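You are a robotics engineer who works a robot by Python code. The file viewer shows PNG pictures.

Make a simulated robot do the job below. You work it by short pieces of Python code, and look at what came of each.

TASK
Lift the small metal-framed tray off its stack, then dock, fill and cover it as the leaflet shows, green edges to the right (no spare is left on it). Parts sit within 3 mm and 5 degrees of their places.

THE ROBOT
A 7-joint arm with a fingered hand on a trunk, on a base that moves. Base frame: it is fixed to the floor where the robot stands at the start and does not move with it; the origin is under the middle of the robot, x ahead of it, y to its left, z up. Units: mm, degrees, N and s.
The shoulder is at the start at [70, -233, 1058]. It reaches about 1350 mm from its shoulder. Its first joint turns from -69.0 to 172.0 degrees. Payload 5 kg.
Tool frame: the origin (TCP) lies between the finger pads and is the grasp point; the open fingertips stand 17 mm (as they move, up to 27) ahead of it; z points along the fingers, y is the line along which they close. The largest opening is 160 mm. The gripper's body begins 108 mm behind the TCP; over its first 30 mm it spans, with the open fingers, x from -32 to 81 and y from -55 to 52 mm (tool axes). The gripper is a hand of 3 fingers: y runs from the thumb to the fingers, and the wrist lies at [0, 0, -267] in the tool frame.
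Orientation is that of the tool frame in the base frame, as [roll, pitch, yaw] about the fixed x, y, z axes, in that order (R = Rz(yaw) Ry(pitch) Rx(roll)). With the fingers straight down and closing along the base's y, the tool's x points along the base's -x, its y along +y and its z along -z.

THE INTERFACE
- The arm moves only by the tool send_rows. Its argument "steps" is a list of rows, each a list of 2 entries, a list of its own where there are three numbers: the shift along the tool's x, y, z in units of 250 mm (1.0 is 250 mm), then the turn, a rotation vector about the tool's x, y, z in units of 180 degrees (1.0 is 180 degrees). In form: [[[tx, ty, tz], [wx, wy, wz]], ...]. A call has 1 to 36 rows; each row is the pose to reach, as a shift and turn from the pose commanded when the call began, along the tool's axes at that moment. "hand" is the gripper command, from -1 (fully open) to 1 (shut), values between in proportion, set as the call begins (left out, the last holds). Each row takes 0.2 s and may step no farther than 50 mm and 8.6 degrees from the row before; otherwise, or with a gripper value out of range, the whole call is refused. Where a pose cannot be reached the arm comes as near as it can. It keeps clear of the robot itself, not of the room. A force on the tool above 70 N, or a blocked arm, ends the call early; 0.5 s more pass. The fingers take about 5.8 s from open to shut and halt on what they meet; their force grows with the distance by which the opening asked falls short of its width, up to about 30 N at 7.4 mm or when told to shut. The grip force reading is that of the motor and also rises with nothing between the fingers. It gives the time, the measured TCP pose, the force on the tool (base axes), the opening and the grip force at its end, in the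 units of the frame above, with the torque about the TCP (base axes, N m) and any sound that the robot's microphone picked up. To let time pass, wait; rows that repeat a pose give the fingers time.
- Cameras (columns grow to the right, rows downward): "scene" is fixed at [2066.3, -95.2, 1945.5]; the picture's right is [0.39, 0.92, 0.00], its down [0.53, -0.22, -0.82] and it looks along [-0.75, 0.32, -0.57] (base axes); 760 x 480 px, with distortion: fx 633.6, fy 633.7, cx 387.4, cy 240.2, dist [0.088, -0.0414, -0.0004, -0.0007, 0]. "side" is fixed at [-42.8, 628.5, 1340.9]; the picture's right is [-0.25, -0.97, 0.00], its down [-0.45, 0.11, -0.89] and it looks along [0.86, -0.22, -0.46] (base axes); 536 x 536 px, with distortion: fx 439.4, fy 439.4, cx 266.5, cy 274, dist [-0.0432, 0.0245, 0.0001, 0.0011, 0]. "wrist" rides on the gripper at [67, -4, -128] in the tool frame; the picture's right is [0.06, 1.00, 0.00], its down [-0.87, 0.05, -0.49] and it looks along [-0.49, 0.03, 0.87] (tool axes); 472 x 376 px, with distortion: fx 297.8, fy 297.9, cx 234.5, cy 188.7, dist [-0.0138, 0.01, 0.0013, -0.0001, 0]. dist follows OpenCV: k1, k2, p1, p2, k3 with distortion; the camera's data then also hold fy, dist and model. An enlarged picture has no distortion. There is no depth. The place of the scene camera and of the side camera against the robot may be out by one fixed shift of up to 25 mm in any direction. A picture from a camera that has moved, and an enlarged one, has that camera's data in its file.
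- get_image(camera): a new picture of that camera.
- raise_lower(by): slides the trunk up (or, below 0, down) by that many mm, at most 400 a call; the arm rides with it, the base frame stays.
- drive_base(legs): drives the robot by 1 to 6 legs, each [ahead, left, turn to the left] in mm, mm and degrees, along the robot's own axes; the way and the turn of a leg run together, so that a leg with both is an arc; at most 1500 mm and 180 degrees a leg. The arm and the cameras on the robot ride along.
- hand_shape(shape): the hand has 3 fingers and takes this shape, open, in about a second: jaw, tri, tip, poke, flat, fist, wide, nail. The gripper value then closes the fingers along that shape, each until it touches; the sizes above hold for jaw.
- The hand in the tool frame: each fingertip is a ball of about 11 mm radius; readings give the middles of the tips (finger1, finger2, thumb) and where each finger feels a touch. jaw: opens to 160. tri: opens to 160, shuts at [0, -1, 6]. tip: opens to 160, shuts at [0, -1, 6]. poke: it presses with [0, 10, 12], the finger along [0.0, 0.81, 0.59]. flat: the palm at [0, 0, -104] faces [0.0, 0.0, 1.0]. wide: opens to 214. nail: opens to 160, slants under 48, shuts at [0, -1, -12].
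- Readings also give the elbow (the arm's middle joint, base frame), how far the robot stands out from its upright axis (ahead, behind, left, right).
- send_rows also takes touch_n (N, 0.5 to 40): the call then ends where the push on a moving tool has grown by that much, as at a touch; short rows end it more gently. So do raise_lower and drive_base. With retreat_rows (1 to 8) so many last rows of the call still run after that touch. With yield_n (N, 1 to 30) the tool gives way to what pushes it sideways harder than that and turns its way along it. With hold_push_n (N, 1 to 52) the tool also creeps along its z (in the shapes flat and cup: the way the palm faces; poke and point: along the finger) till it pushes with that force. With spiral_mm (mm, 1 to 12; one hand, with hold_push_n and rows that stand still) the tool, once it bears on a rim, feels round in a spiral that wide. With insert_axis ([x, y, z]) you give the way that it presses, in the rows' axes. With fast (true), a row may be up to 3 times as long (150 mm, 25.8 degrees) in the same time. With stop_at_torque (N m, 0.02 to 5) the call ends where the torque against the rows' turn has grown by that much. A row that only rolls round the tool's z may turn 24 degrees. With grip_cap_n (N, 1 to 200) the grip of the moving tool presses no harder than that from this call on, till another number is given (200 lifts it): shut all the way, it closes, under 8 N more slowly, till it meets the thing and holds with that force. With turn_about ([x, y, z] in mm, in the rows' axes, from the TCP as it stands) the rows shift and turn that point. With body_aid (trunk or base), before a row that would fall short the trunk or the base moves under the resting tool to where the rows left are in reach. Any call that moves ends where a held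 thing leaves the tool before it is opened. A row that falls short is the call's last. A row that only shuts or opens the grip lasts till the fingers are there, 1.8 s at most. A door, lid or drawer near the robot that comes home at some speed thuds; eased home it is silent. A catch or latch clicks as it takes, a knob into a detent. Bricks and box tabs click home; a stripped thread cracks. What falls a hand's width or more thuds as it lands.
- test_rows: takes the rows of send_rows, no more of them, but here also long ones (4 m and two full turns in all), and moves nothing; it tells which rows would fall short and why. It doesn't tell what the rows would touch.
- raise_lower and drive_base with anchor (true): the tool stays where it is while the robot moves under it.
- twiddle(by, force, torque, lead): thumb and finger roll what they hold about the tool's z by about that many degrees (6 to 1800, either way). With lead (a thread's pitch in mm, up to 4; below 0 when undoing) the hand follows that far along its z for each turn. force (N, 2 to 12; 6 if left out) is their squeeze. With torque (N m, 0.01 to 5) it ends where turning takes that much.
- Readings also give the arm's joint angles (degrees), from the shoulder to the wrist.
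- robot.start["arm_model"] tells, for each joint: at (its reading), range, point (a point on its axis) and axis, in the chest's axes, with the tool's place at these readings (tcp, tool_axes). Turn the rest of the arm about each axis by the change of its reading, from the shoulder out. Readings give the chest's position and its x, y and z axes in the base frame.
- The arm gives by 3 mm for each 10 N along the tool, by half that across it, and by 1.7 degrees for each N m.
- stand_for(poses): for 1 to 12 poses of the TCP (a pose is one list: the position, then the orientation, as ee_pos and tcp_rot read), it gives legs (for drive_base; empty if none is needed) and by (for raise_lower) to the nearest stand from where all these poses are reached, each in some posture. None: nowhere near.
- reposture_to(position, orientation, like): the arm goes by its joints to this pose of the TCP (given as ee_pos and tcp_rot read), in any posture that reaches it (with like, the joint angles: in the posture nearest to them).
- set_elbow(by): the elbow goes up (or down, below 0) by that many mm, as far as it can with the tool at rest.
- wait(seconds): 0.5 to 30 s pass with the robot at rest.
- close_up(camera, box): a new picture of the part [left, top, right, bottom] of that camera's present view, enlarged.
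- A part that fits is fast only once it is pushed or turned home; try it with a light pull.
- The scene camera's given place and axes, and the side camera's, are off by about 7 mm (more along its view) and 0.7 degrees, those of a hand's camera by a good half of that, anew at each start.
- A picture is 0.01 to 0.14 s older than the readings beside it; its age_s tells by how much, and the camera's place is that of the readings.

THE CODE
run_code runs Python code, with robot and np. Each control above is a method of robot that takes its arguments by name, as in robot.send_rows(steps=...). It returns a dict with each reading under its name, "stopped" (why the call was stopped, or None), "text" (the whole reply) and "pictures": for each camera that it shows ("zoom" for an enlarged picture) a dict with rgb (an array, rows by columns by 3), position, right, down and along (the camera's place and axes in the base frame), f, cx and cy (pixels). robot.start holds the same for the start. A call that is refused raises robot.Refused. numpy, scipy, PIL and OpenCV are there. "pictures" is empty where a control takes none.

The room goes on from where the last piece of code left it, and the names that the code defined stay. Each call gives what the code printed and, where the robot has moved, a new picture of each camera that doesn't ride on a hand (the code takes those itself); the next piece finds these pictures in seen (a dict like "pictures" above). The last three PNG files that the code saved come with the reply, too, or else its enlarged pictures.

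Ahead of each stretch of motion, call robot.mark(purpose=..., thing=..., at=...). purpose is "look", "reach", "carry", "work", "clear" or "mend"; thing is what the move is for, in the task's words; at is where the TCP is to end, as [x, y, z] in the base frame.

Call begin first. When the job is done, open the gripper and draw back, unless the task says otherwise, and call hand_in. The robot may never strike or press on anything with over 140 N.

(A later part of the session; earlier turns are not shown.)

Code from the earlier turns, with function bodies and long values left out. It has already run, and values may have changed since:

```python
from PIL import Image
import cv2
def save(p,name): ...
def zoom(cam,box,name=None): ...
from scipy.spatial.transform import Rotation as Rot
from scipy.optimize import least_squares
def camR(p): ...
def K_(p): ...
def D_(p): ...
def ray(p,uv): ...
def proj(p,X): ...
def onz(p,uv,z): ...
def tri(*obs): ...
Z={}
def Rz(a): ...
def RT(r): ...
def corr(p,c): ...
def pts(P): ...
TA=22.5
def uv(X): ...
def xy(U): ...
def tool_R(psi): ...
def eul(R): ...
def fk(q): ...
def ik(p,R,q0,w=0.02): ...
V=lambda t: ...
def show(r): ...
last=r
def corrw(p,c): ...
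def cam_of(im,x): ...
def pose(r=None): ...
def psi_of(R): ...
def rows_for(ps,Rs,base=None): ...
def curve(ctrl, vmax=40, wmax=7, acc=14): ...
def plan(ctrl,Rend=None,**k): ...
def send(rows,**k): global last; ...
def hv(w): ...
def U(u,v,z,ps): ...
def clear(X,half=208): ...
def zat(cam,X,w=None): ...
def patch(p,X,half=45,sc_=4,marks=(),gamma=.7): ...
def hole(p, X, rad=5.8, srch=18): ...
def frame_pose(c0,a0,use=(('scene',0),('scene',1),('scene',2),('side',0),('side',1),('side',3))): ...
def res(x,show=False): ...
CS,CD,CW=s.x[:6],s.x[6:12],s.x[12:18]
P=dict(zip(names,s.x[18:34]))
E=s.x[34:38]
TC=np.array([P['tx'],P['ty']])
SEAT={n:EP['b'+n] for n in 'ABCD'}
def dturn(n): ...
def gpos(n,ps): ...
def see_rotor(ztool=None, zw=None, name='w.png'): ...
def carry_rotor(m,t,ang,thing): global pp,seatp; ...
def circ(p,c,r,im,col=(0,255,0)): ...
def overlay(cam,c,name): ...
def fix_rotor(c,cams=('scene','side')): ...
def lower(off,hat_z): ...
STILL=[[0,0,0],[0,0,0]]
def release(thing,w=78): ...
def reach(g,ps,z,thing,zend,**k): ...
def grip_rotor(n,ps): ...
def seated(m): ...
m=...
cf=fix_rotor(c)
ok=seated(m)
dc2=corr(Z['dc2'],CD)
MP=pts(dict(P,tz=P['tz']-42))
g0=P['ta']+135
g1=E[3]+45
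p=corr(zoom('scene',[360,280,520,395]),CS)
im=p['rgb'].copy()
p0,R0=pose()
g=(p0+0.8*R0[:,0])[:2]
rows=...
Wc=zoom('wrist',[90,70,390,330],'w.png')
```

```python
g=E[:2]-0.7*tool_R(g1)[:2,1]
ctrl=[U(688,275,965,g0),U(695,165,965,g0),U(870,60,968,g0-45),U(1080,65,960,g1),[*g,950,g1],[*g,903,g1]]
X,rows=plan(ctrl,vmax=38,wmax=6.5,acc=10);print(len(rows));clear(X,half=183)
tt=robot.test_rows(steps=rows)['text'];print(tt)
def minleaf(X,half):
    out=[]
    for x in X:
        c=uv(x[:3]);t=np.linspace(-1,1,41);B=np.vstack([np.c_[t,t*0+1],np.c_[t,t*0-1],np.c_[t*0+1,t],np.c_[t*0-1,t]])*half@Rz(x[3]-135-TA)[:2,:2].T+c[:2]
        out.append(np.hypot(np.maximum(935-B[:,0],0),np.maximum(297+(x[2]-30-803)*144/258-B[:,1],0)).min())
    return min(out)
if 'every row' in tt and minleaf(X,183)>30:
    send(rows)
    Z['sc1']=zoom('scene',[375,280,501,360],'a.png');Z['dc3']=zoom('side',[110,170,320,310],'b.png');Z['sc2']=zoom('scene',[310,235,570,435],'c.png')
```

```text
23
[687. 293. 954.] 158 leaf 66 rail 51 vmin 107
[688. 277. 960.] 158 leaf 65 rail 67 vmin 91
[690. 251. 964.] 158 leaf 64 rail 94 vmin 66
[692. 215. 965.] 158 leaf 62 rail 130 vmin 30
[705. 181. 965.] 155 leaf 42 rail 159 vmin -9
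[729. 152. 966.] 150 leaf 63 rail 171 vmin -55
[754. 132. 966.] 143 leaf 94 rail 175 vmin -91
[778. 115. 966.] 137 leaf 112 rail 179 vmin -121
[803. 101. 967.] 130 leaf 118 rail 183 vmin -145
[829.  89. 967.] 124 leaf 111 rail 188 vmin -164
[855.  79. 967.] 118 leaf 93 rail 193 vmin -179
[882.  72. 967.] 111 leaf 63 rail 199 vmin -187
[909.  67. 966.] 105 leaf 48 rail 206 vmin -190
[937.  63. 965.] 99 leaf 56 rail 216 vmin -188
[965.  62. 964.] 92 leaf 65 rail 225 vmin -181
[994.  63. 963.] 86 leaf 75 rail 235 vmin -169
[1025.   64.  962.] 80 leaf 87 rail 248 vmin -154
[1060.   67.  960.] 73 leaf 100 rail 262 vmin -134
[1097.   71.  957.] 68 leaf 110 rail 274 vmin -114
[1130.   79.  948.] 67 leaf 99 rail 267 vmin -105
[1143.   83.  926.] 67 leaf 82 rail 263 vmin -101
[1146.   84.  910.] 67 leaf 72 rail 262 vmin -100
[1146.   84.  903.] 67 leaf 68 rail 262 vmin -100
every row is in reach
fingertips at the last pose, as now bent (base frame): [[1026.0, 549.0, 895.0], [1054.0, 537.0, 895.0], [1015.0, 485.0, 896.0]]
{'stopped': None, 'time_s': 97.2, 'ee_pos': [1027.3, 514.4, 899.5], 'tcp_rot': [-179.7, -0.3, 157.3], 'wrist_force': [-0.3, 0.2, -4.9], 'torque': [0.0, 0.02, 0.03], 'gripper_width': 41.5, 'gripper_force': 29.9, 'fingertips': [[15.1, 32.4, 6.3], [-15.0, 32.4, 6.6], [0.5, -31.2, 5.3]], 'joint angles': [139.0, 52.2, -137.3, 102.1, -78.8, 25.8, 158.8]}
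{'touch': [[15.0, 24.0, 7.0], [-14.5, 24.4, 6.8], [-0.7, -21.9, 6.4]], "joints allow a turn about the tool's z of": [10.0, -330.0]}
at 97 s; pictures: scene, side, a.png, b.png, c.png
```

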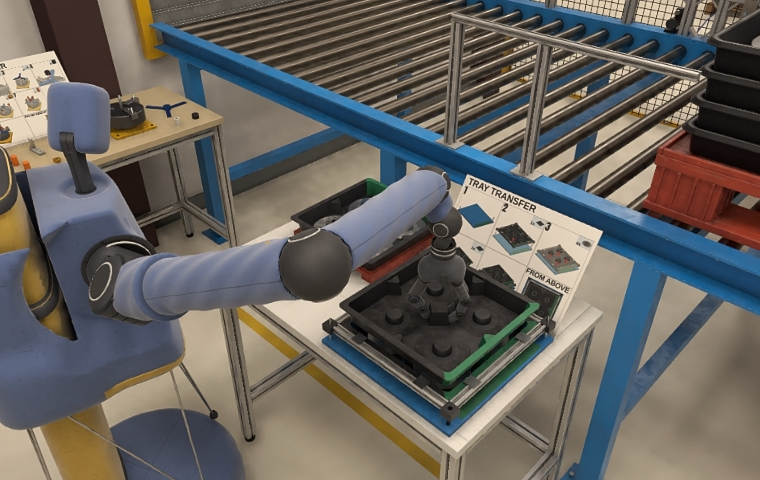

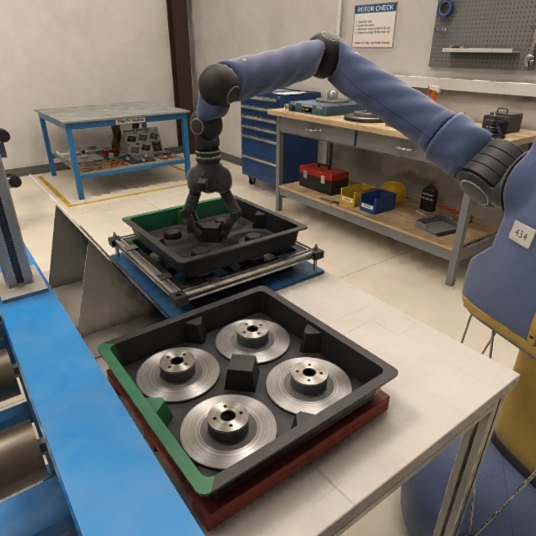

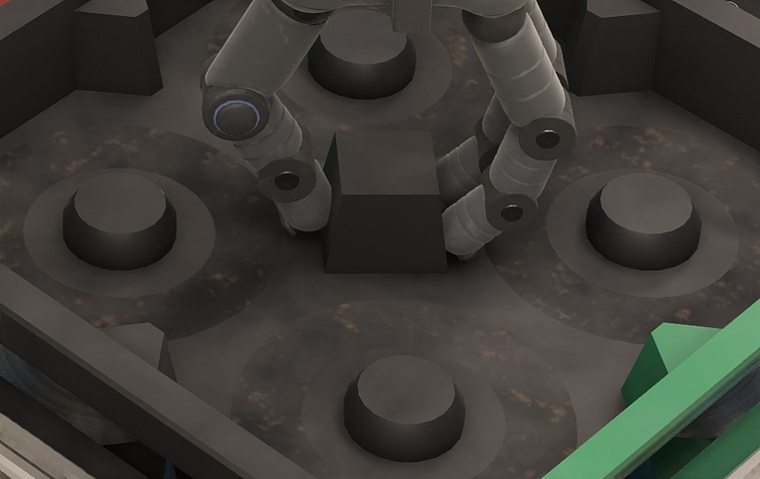

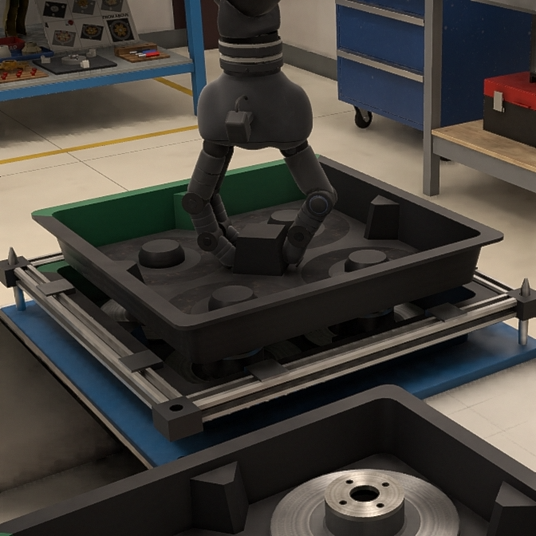

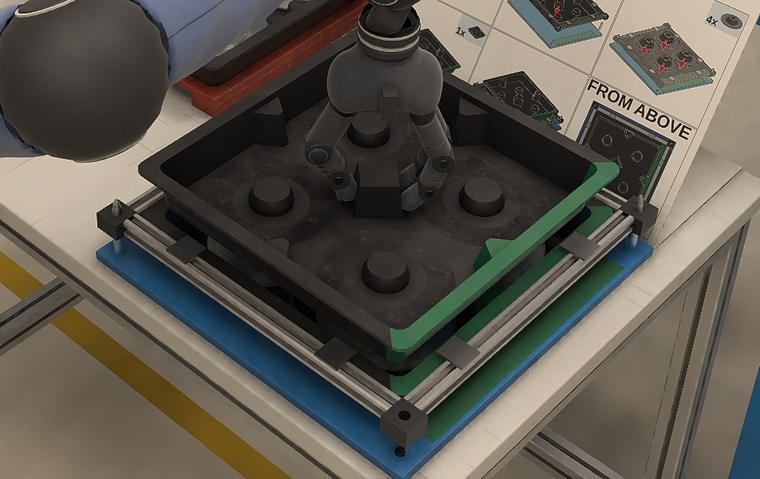

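```python
Z['dc4']=zoom('side',[160,185,268,293]);im=Z['dc4']['rgb'];Image.fromarray(cv2.resize(((im/255.)**.6*255).astype(np.uint8),None,fx=2,fy=2,interpolation=cv2.INTER_CUBIC)).save('a.png')
LP=pts(dict(P,tx=0,ty=0,tz=0,ta=0))
def cover_fit(ob,z0):
    f=lambda x:np.concatenate([proj(corr(Z[im],CS if im[0]=='s' else CD),x[:3]+Rot.from_euler('xyz',x[3:],degrees=True).apply(LP[k]))[0]-(u,v) for im,k,u,v in ob])
    s=least_squares(f,np.r_[E[:2],z0,0,0,E[3]]);print('cover',s.x,'rel',s.x[:3]-E[:3],s.x[5]-E[3],'res',s.fun.round(1));return s.x
ob=[('sc1',*o) for o in [('bA',120,202),('bC',646,203),('bD',405.5,389),('bB',364,36),('tW',334.5,131),('tN',430.5,131),('tE',439,195),('tS',341,194.5),('fS',324,272),('fE',448,273)]]
ob2=[('dc3',*o) for o in [('bC',161,246),('bA',367,256),('bB',232,293),('tW',277,238),('tN',237,236)]]
Fc=cover_fit(ob+ob2,930)
```

```text
cover [1027.81  513.07  930.53   -0.02    0.58   22.  ] rel [ 0.83 -3.36 63.81] -0.32329816234838304 res [-0.4  0.5  0.2  0.6 -0.3  0.8 -0.4  0.4  0.5 -0.5 -0.1 -0.2  0.  -0.6
  0.6 -0.3  0.8  0.1 -1.3 -0.7 -0.3 -0.7  0.6  0.3  0.3  0.  -1.5  0.1
  0.1  0.1]
at 97 s; pictures: a.png
```

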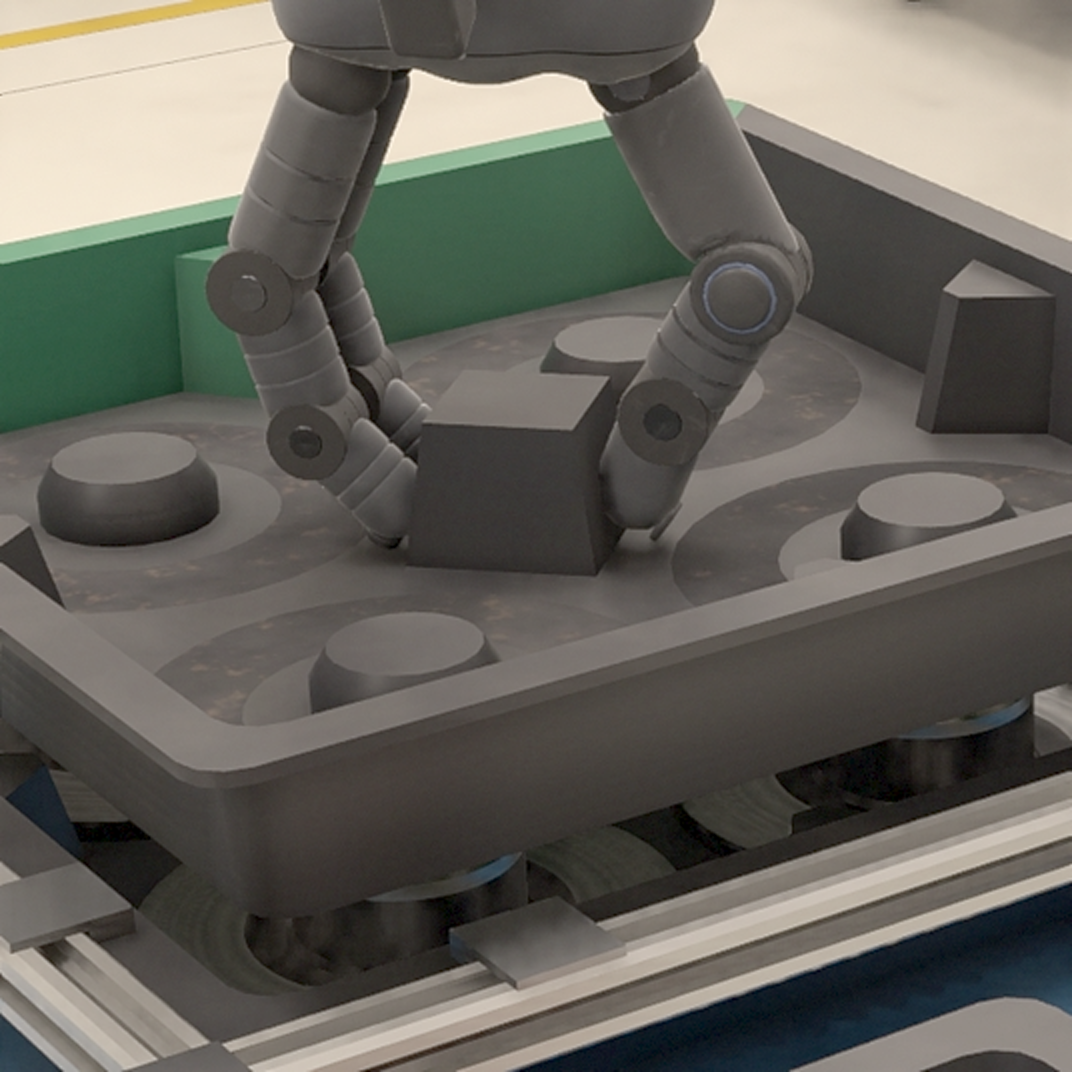

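```python
ob3=[('dc4',k,u/2-.25,v/2-.25) for k,u,v in [('bC',124,457),('bA',931,499),('bB',404,643),('tE',463,370),('tS',608,376),('tW',573,430),('tN',425,423),('fN',407,566),('fW',595,575)]]
Fc=cover_fit(ob+ob3,930)
p0,R0=pose()
dR=Rz(E[3])@Rot.from_euler('xyz',Fc[3:],degrees=True).as_matrix().T
p1=np.r_[E[:2],Fc[2]]+dR@(p0-Fc[:3]);R1=dR@R0;dz=Fc[2]-E[2]-42;print(p1,eul(R1),dz)
assert np.linalg.norm(p1-p0)<6
zs=[1,3,7,11,15,dz-3,dz-1,dz+1,dz+3,dz+5]
send(rows_for([p1-[0,0,z] for z in zs],[R1]*len(zs)),touch_n=6)
def cover_view():
    CP=pts(dict(P,tx=E[0],ty=E[1],tz=E[2]+42,ta=E[3]))
    for key,cam,box,cc,name,f in [('sc5','scene',[375,287,501,367],CS,'a.png',1.5),('dc5','side',[160,192,268,300],CD,'b.png',2)]:
        Z[key]=zoom(cam,box);im=cv2.resize(((Z[key]['rgb']/255.)**.6*255).astype(np.uint8),None,fx=f,fy=f,interpolation=cv2.INTER_CUBIC);p=corr(Z[key],cc)
        a=np.linspace(0,2*np.pi,16,endpoint=False)
        Q=[CP[a_+k] for a_ in 'tf' for k in 'ENWS']+[CP['b'+k]+[17.8*np.cos(t),17.8*np.sin(t),0] for k in 'ABCD' for t in a]
        for q in (proj(p,Q)+.5)*f-.5: cv2.circle(im,tuple(np.round(q).astype(int).tolist()),2,(255,0,0),-1)
        Image.fromarray(im).save(name)
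    zoom('scene',[310,235,570,440],'c.png')
cover_view()
```

```text
cover [1027.6   513.24  930.3    -0.03    0.62   22.04] rel [ 0.62 -3.19 63.59] -0.2824128843464493 res [-0.3  0.5  0.1  0.6 -0.1  0.8 -0.5  0.3  0.5 -0.5 -0.1 -0.2  0.1 -0.6
  0.8 -0.3  0.8  0.  -1.2 -0.8  0.3  0.5  0.   0.7  0.1  0.4  0.7 -0.3
  0.9  0.3 -0.4 -0.2 -1.3 -0.5  0.1 -0.7  0.  -0. ]
[1026.98  517.72  899.5 ] [179.8462336255273, 0.12215481419540732, 157.5829809240222] 21.590215518691593
{'stopped': "stopped in row 10: the force on the tool changed by as much as was asked; the commanded pose now lies on the row's line, as far along as the tool got", 'time_s': 99.9, 'ee_pos': [1027.0, 518.2, 878.0], 'tcp_rot': [180.0, 0.2, 157.3], 'wrist_force': [0.5, 0.5, -2.8], 'torque': [-0.02, 0.01, -0.01], 'gripper_width': 41.5, 'gripper_force': 30.5, 'fingertips': [[15.1, 32.4, 6.3], [-15.0, 32.4, 6.6], [0.5, -31.2, 5.3]], 'joint angles': [137.0, 52.5, -136.9, 102.4, -77.8, 23.8, 159.5]}
{'touch': [[14.6, 23.6, 7.1], [-14.9, 23.9, 6.7], [0.5, -22.3, 6.1]], "joints allow a turn about the tool's z of": [10.0, -330.0], 'stopped in row 10': "the force on the tool changed by as much as was asked; the commanded pose now lies on the row's line, as far along as the tool got"}
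at 100 s; pictures: scene, side, a.png, b.png, c.png
```

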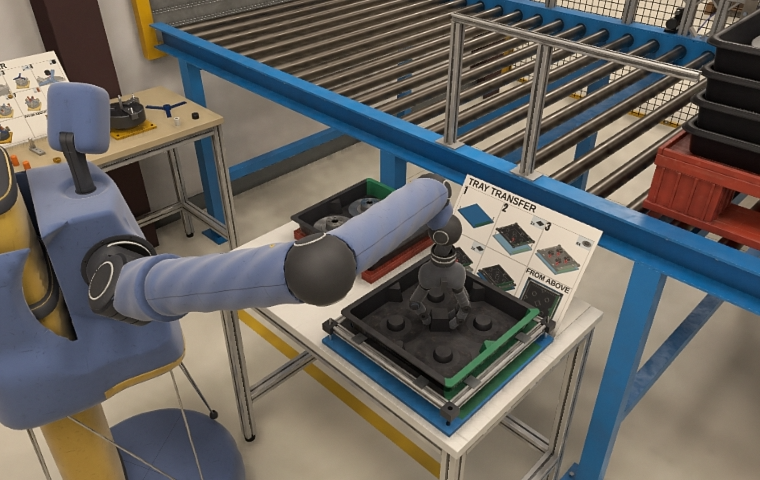

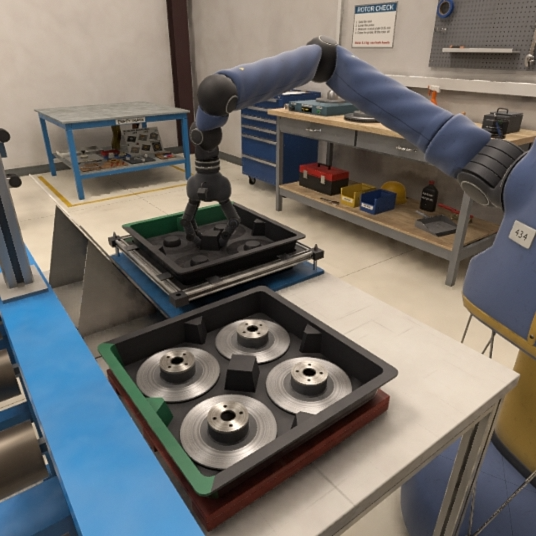

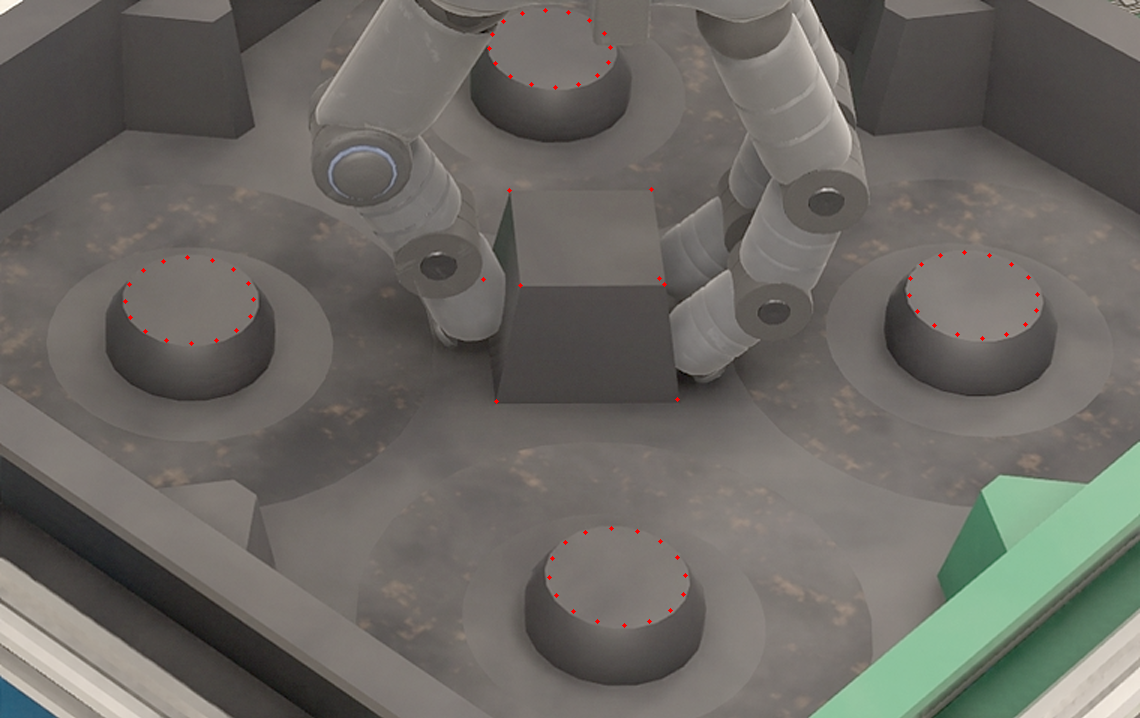

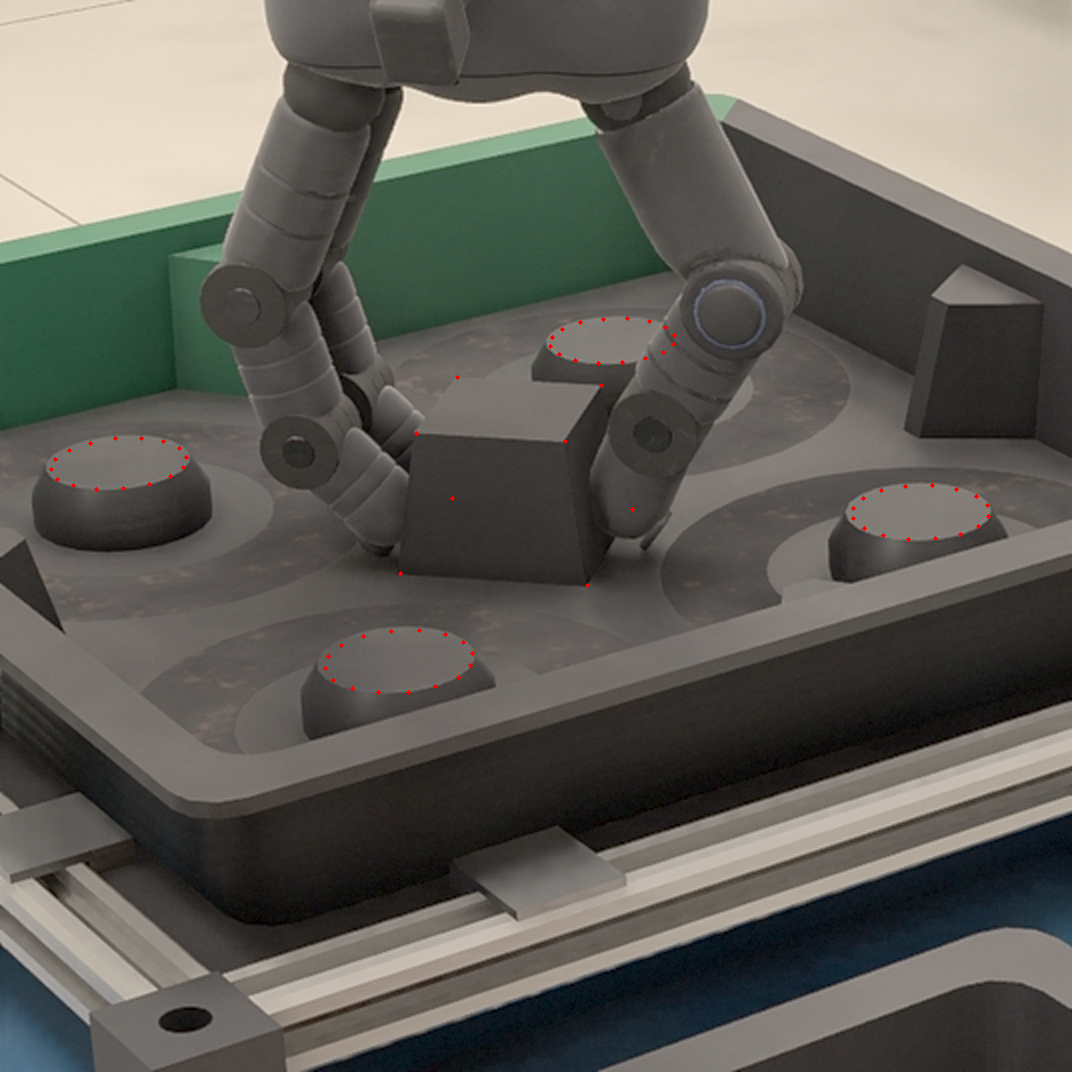

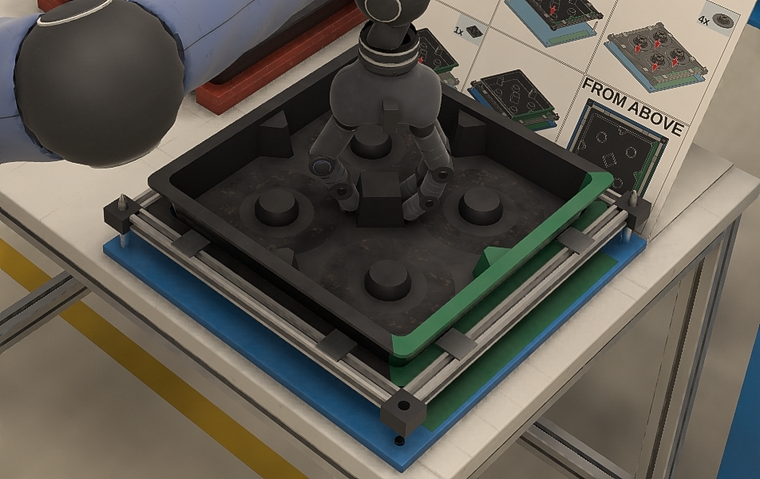

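```python
p0,R0=pose();endp=[*(p0[:2]+xy([-40,-50,0])[:2]),1050]
robot.mark(purpose='clear',thing='cover tray',at=np.round(endp).tolist())
X,rows=plan([[*p0[:2],930,g1],[*p0[:2],990,g1],[*endp,g1+12]],vmax=35,acc=10)
print(robot.test_rows(steps=rows)['text'])
send([STILL]*4+rows,hand=hv(100))
cover_view()
```

```text
every row is in reach
fingertips at the last pose, as now bent (base frame): [[1000.0, 489.0, 1044.0], [1029.0, 484.0, 1044.0], [1003.0, 424.0, 1045.0]]
{'stopped': None, 'time_s': 104.0, 'ee_pos': [1008.3, 454.9, 1049.8], 'tcp_rot': [179.7, 0.0, 169.5], 'wrist_force': [0.4, -0.4, -0.6], 'torque': [0.02, 0.0, -0.03], 'gripper_width': 97.9, 'gripper_force': 0.0, 'fingertips': [[14.6, 60.0, 5.4], [-15.0, 60.6, 6.8], [-0.2, -61.9, 4.2]], 'joint angles': [155.5, 47.3, -142.5, 104.7, -83.9, 37.4, 146.0]}
{"joints allow a turn about the tool's z of": [20.0, -310.0]}
at 104 s; pictures: scene, side, a.png, b.png, c.png
```

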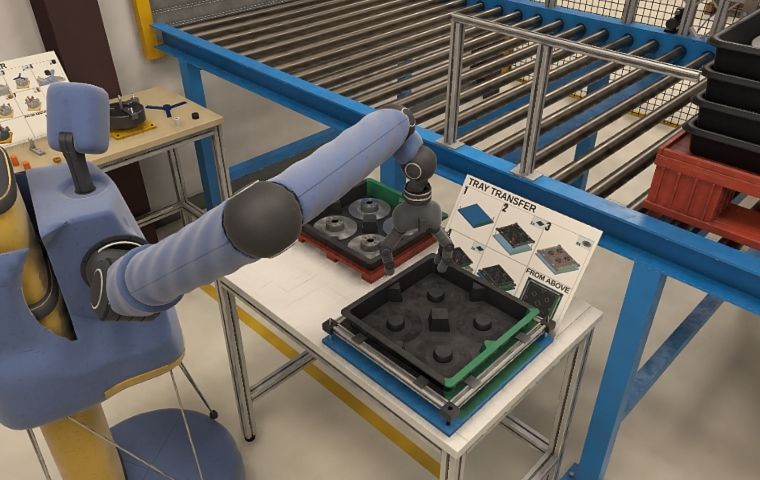

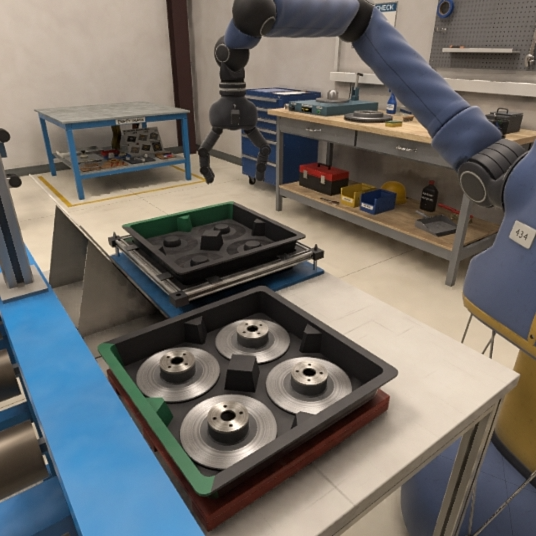

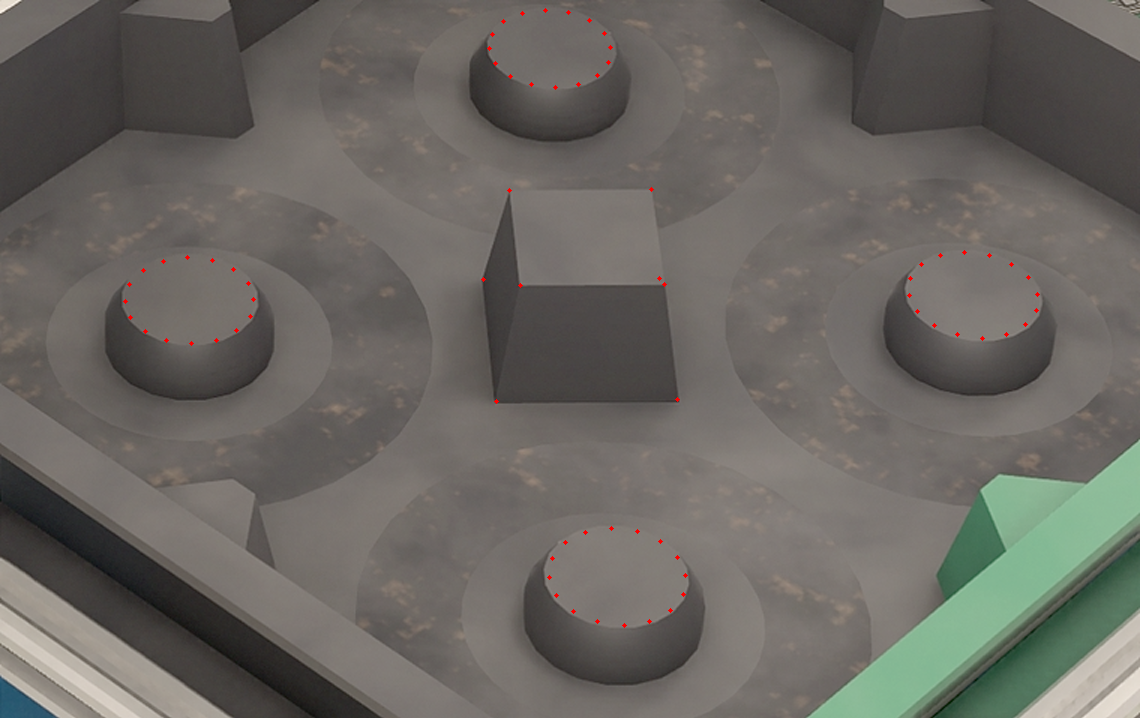

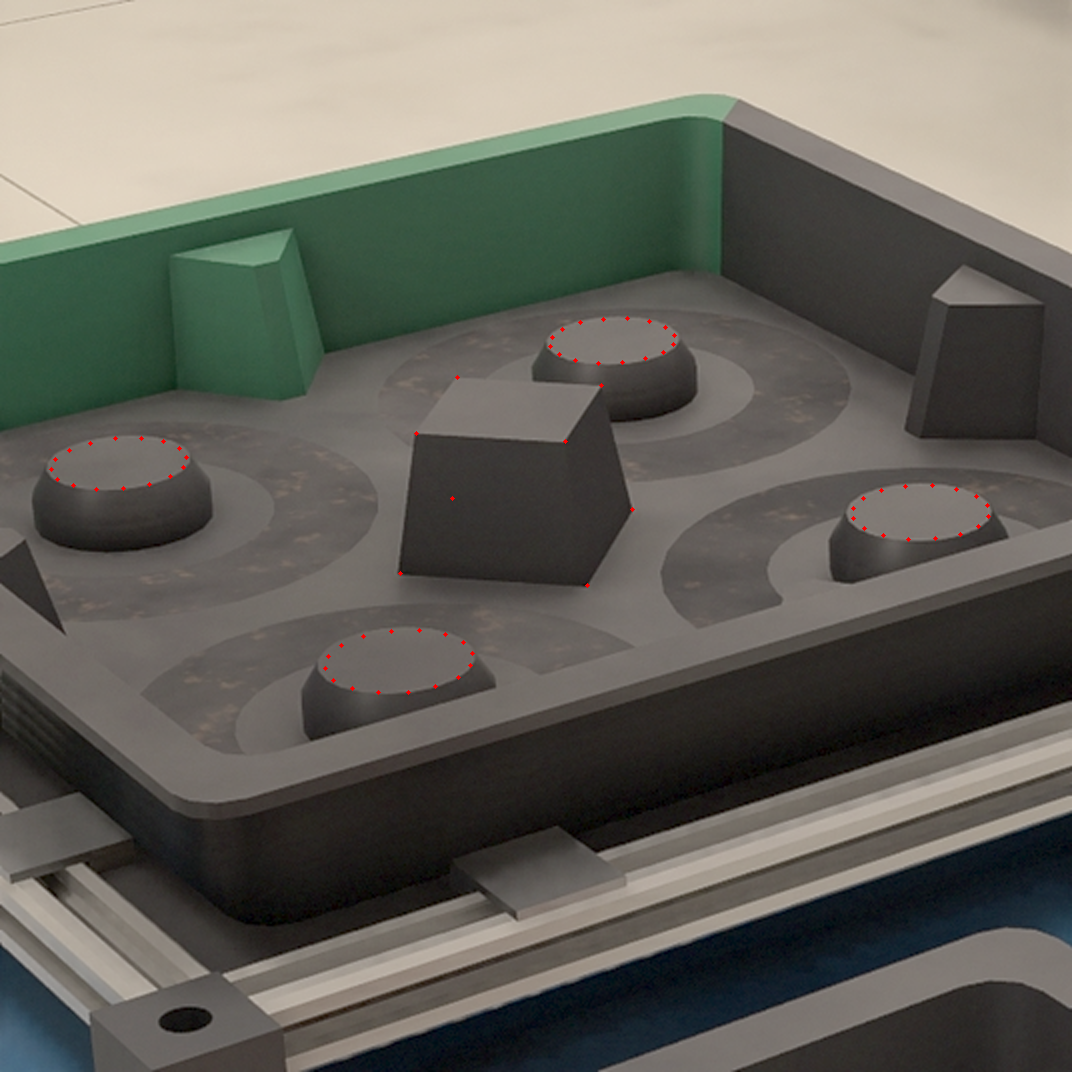

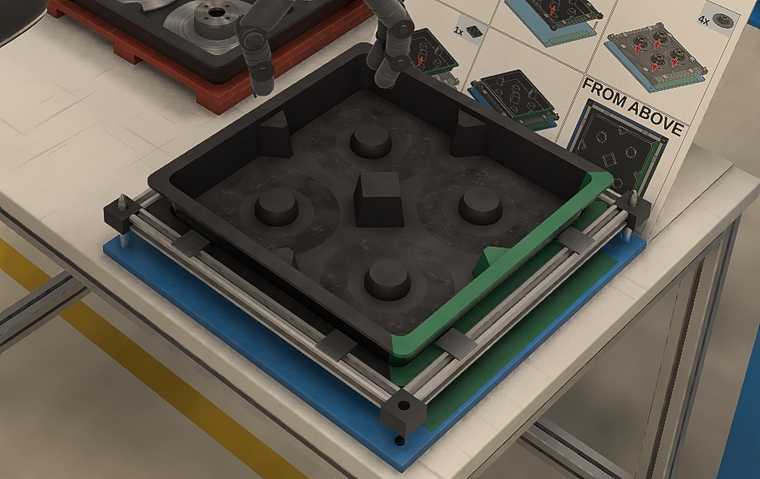

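Request:
hand_in()

```text
Handed in.
```

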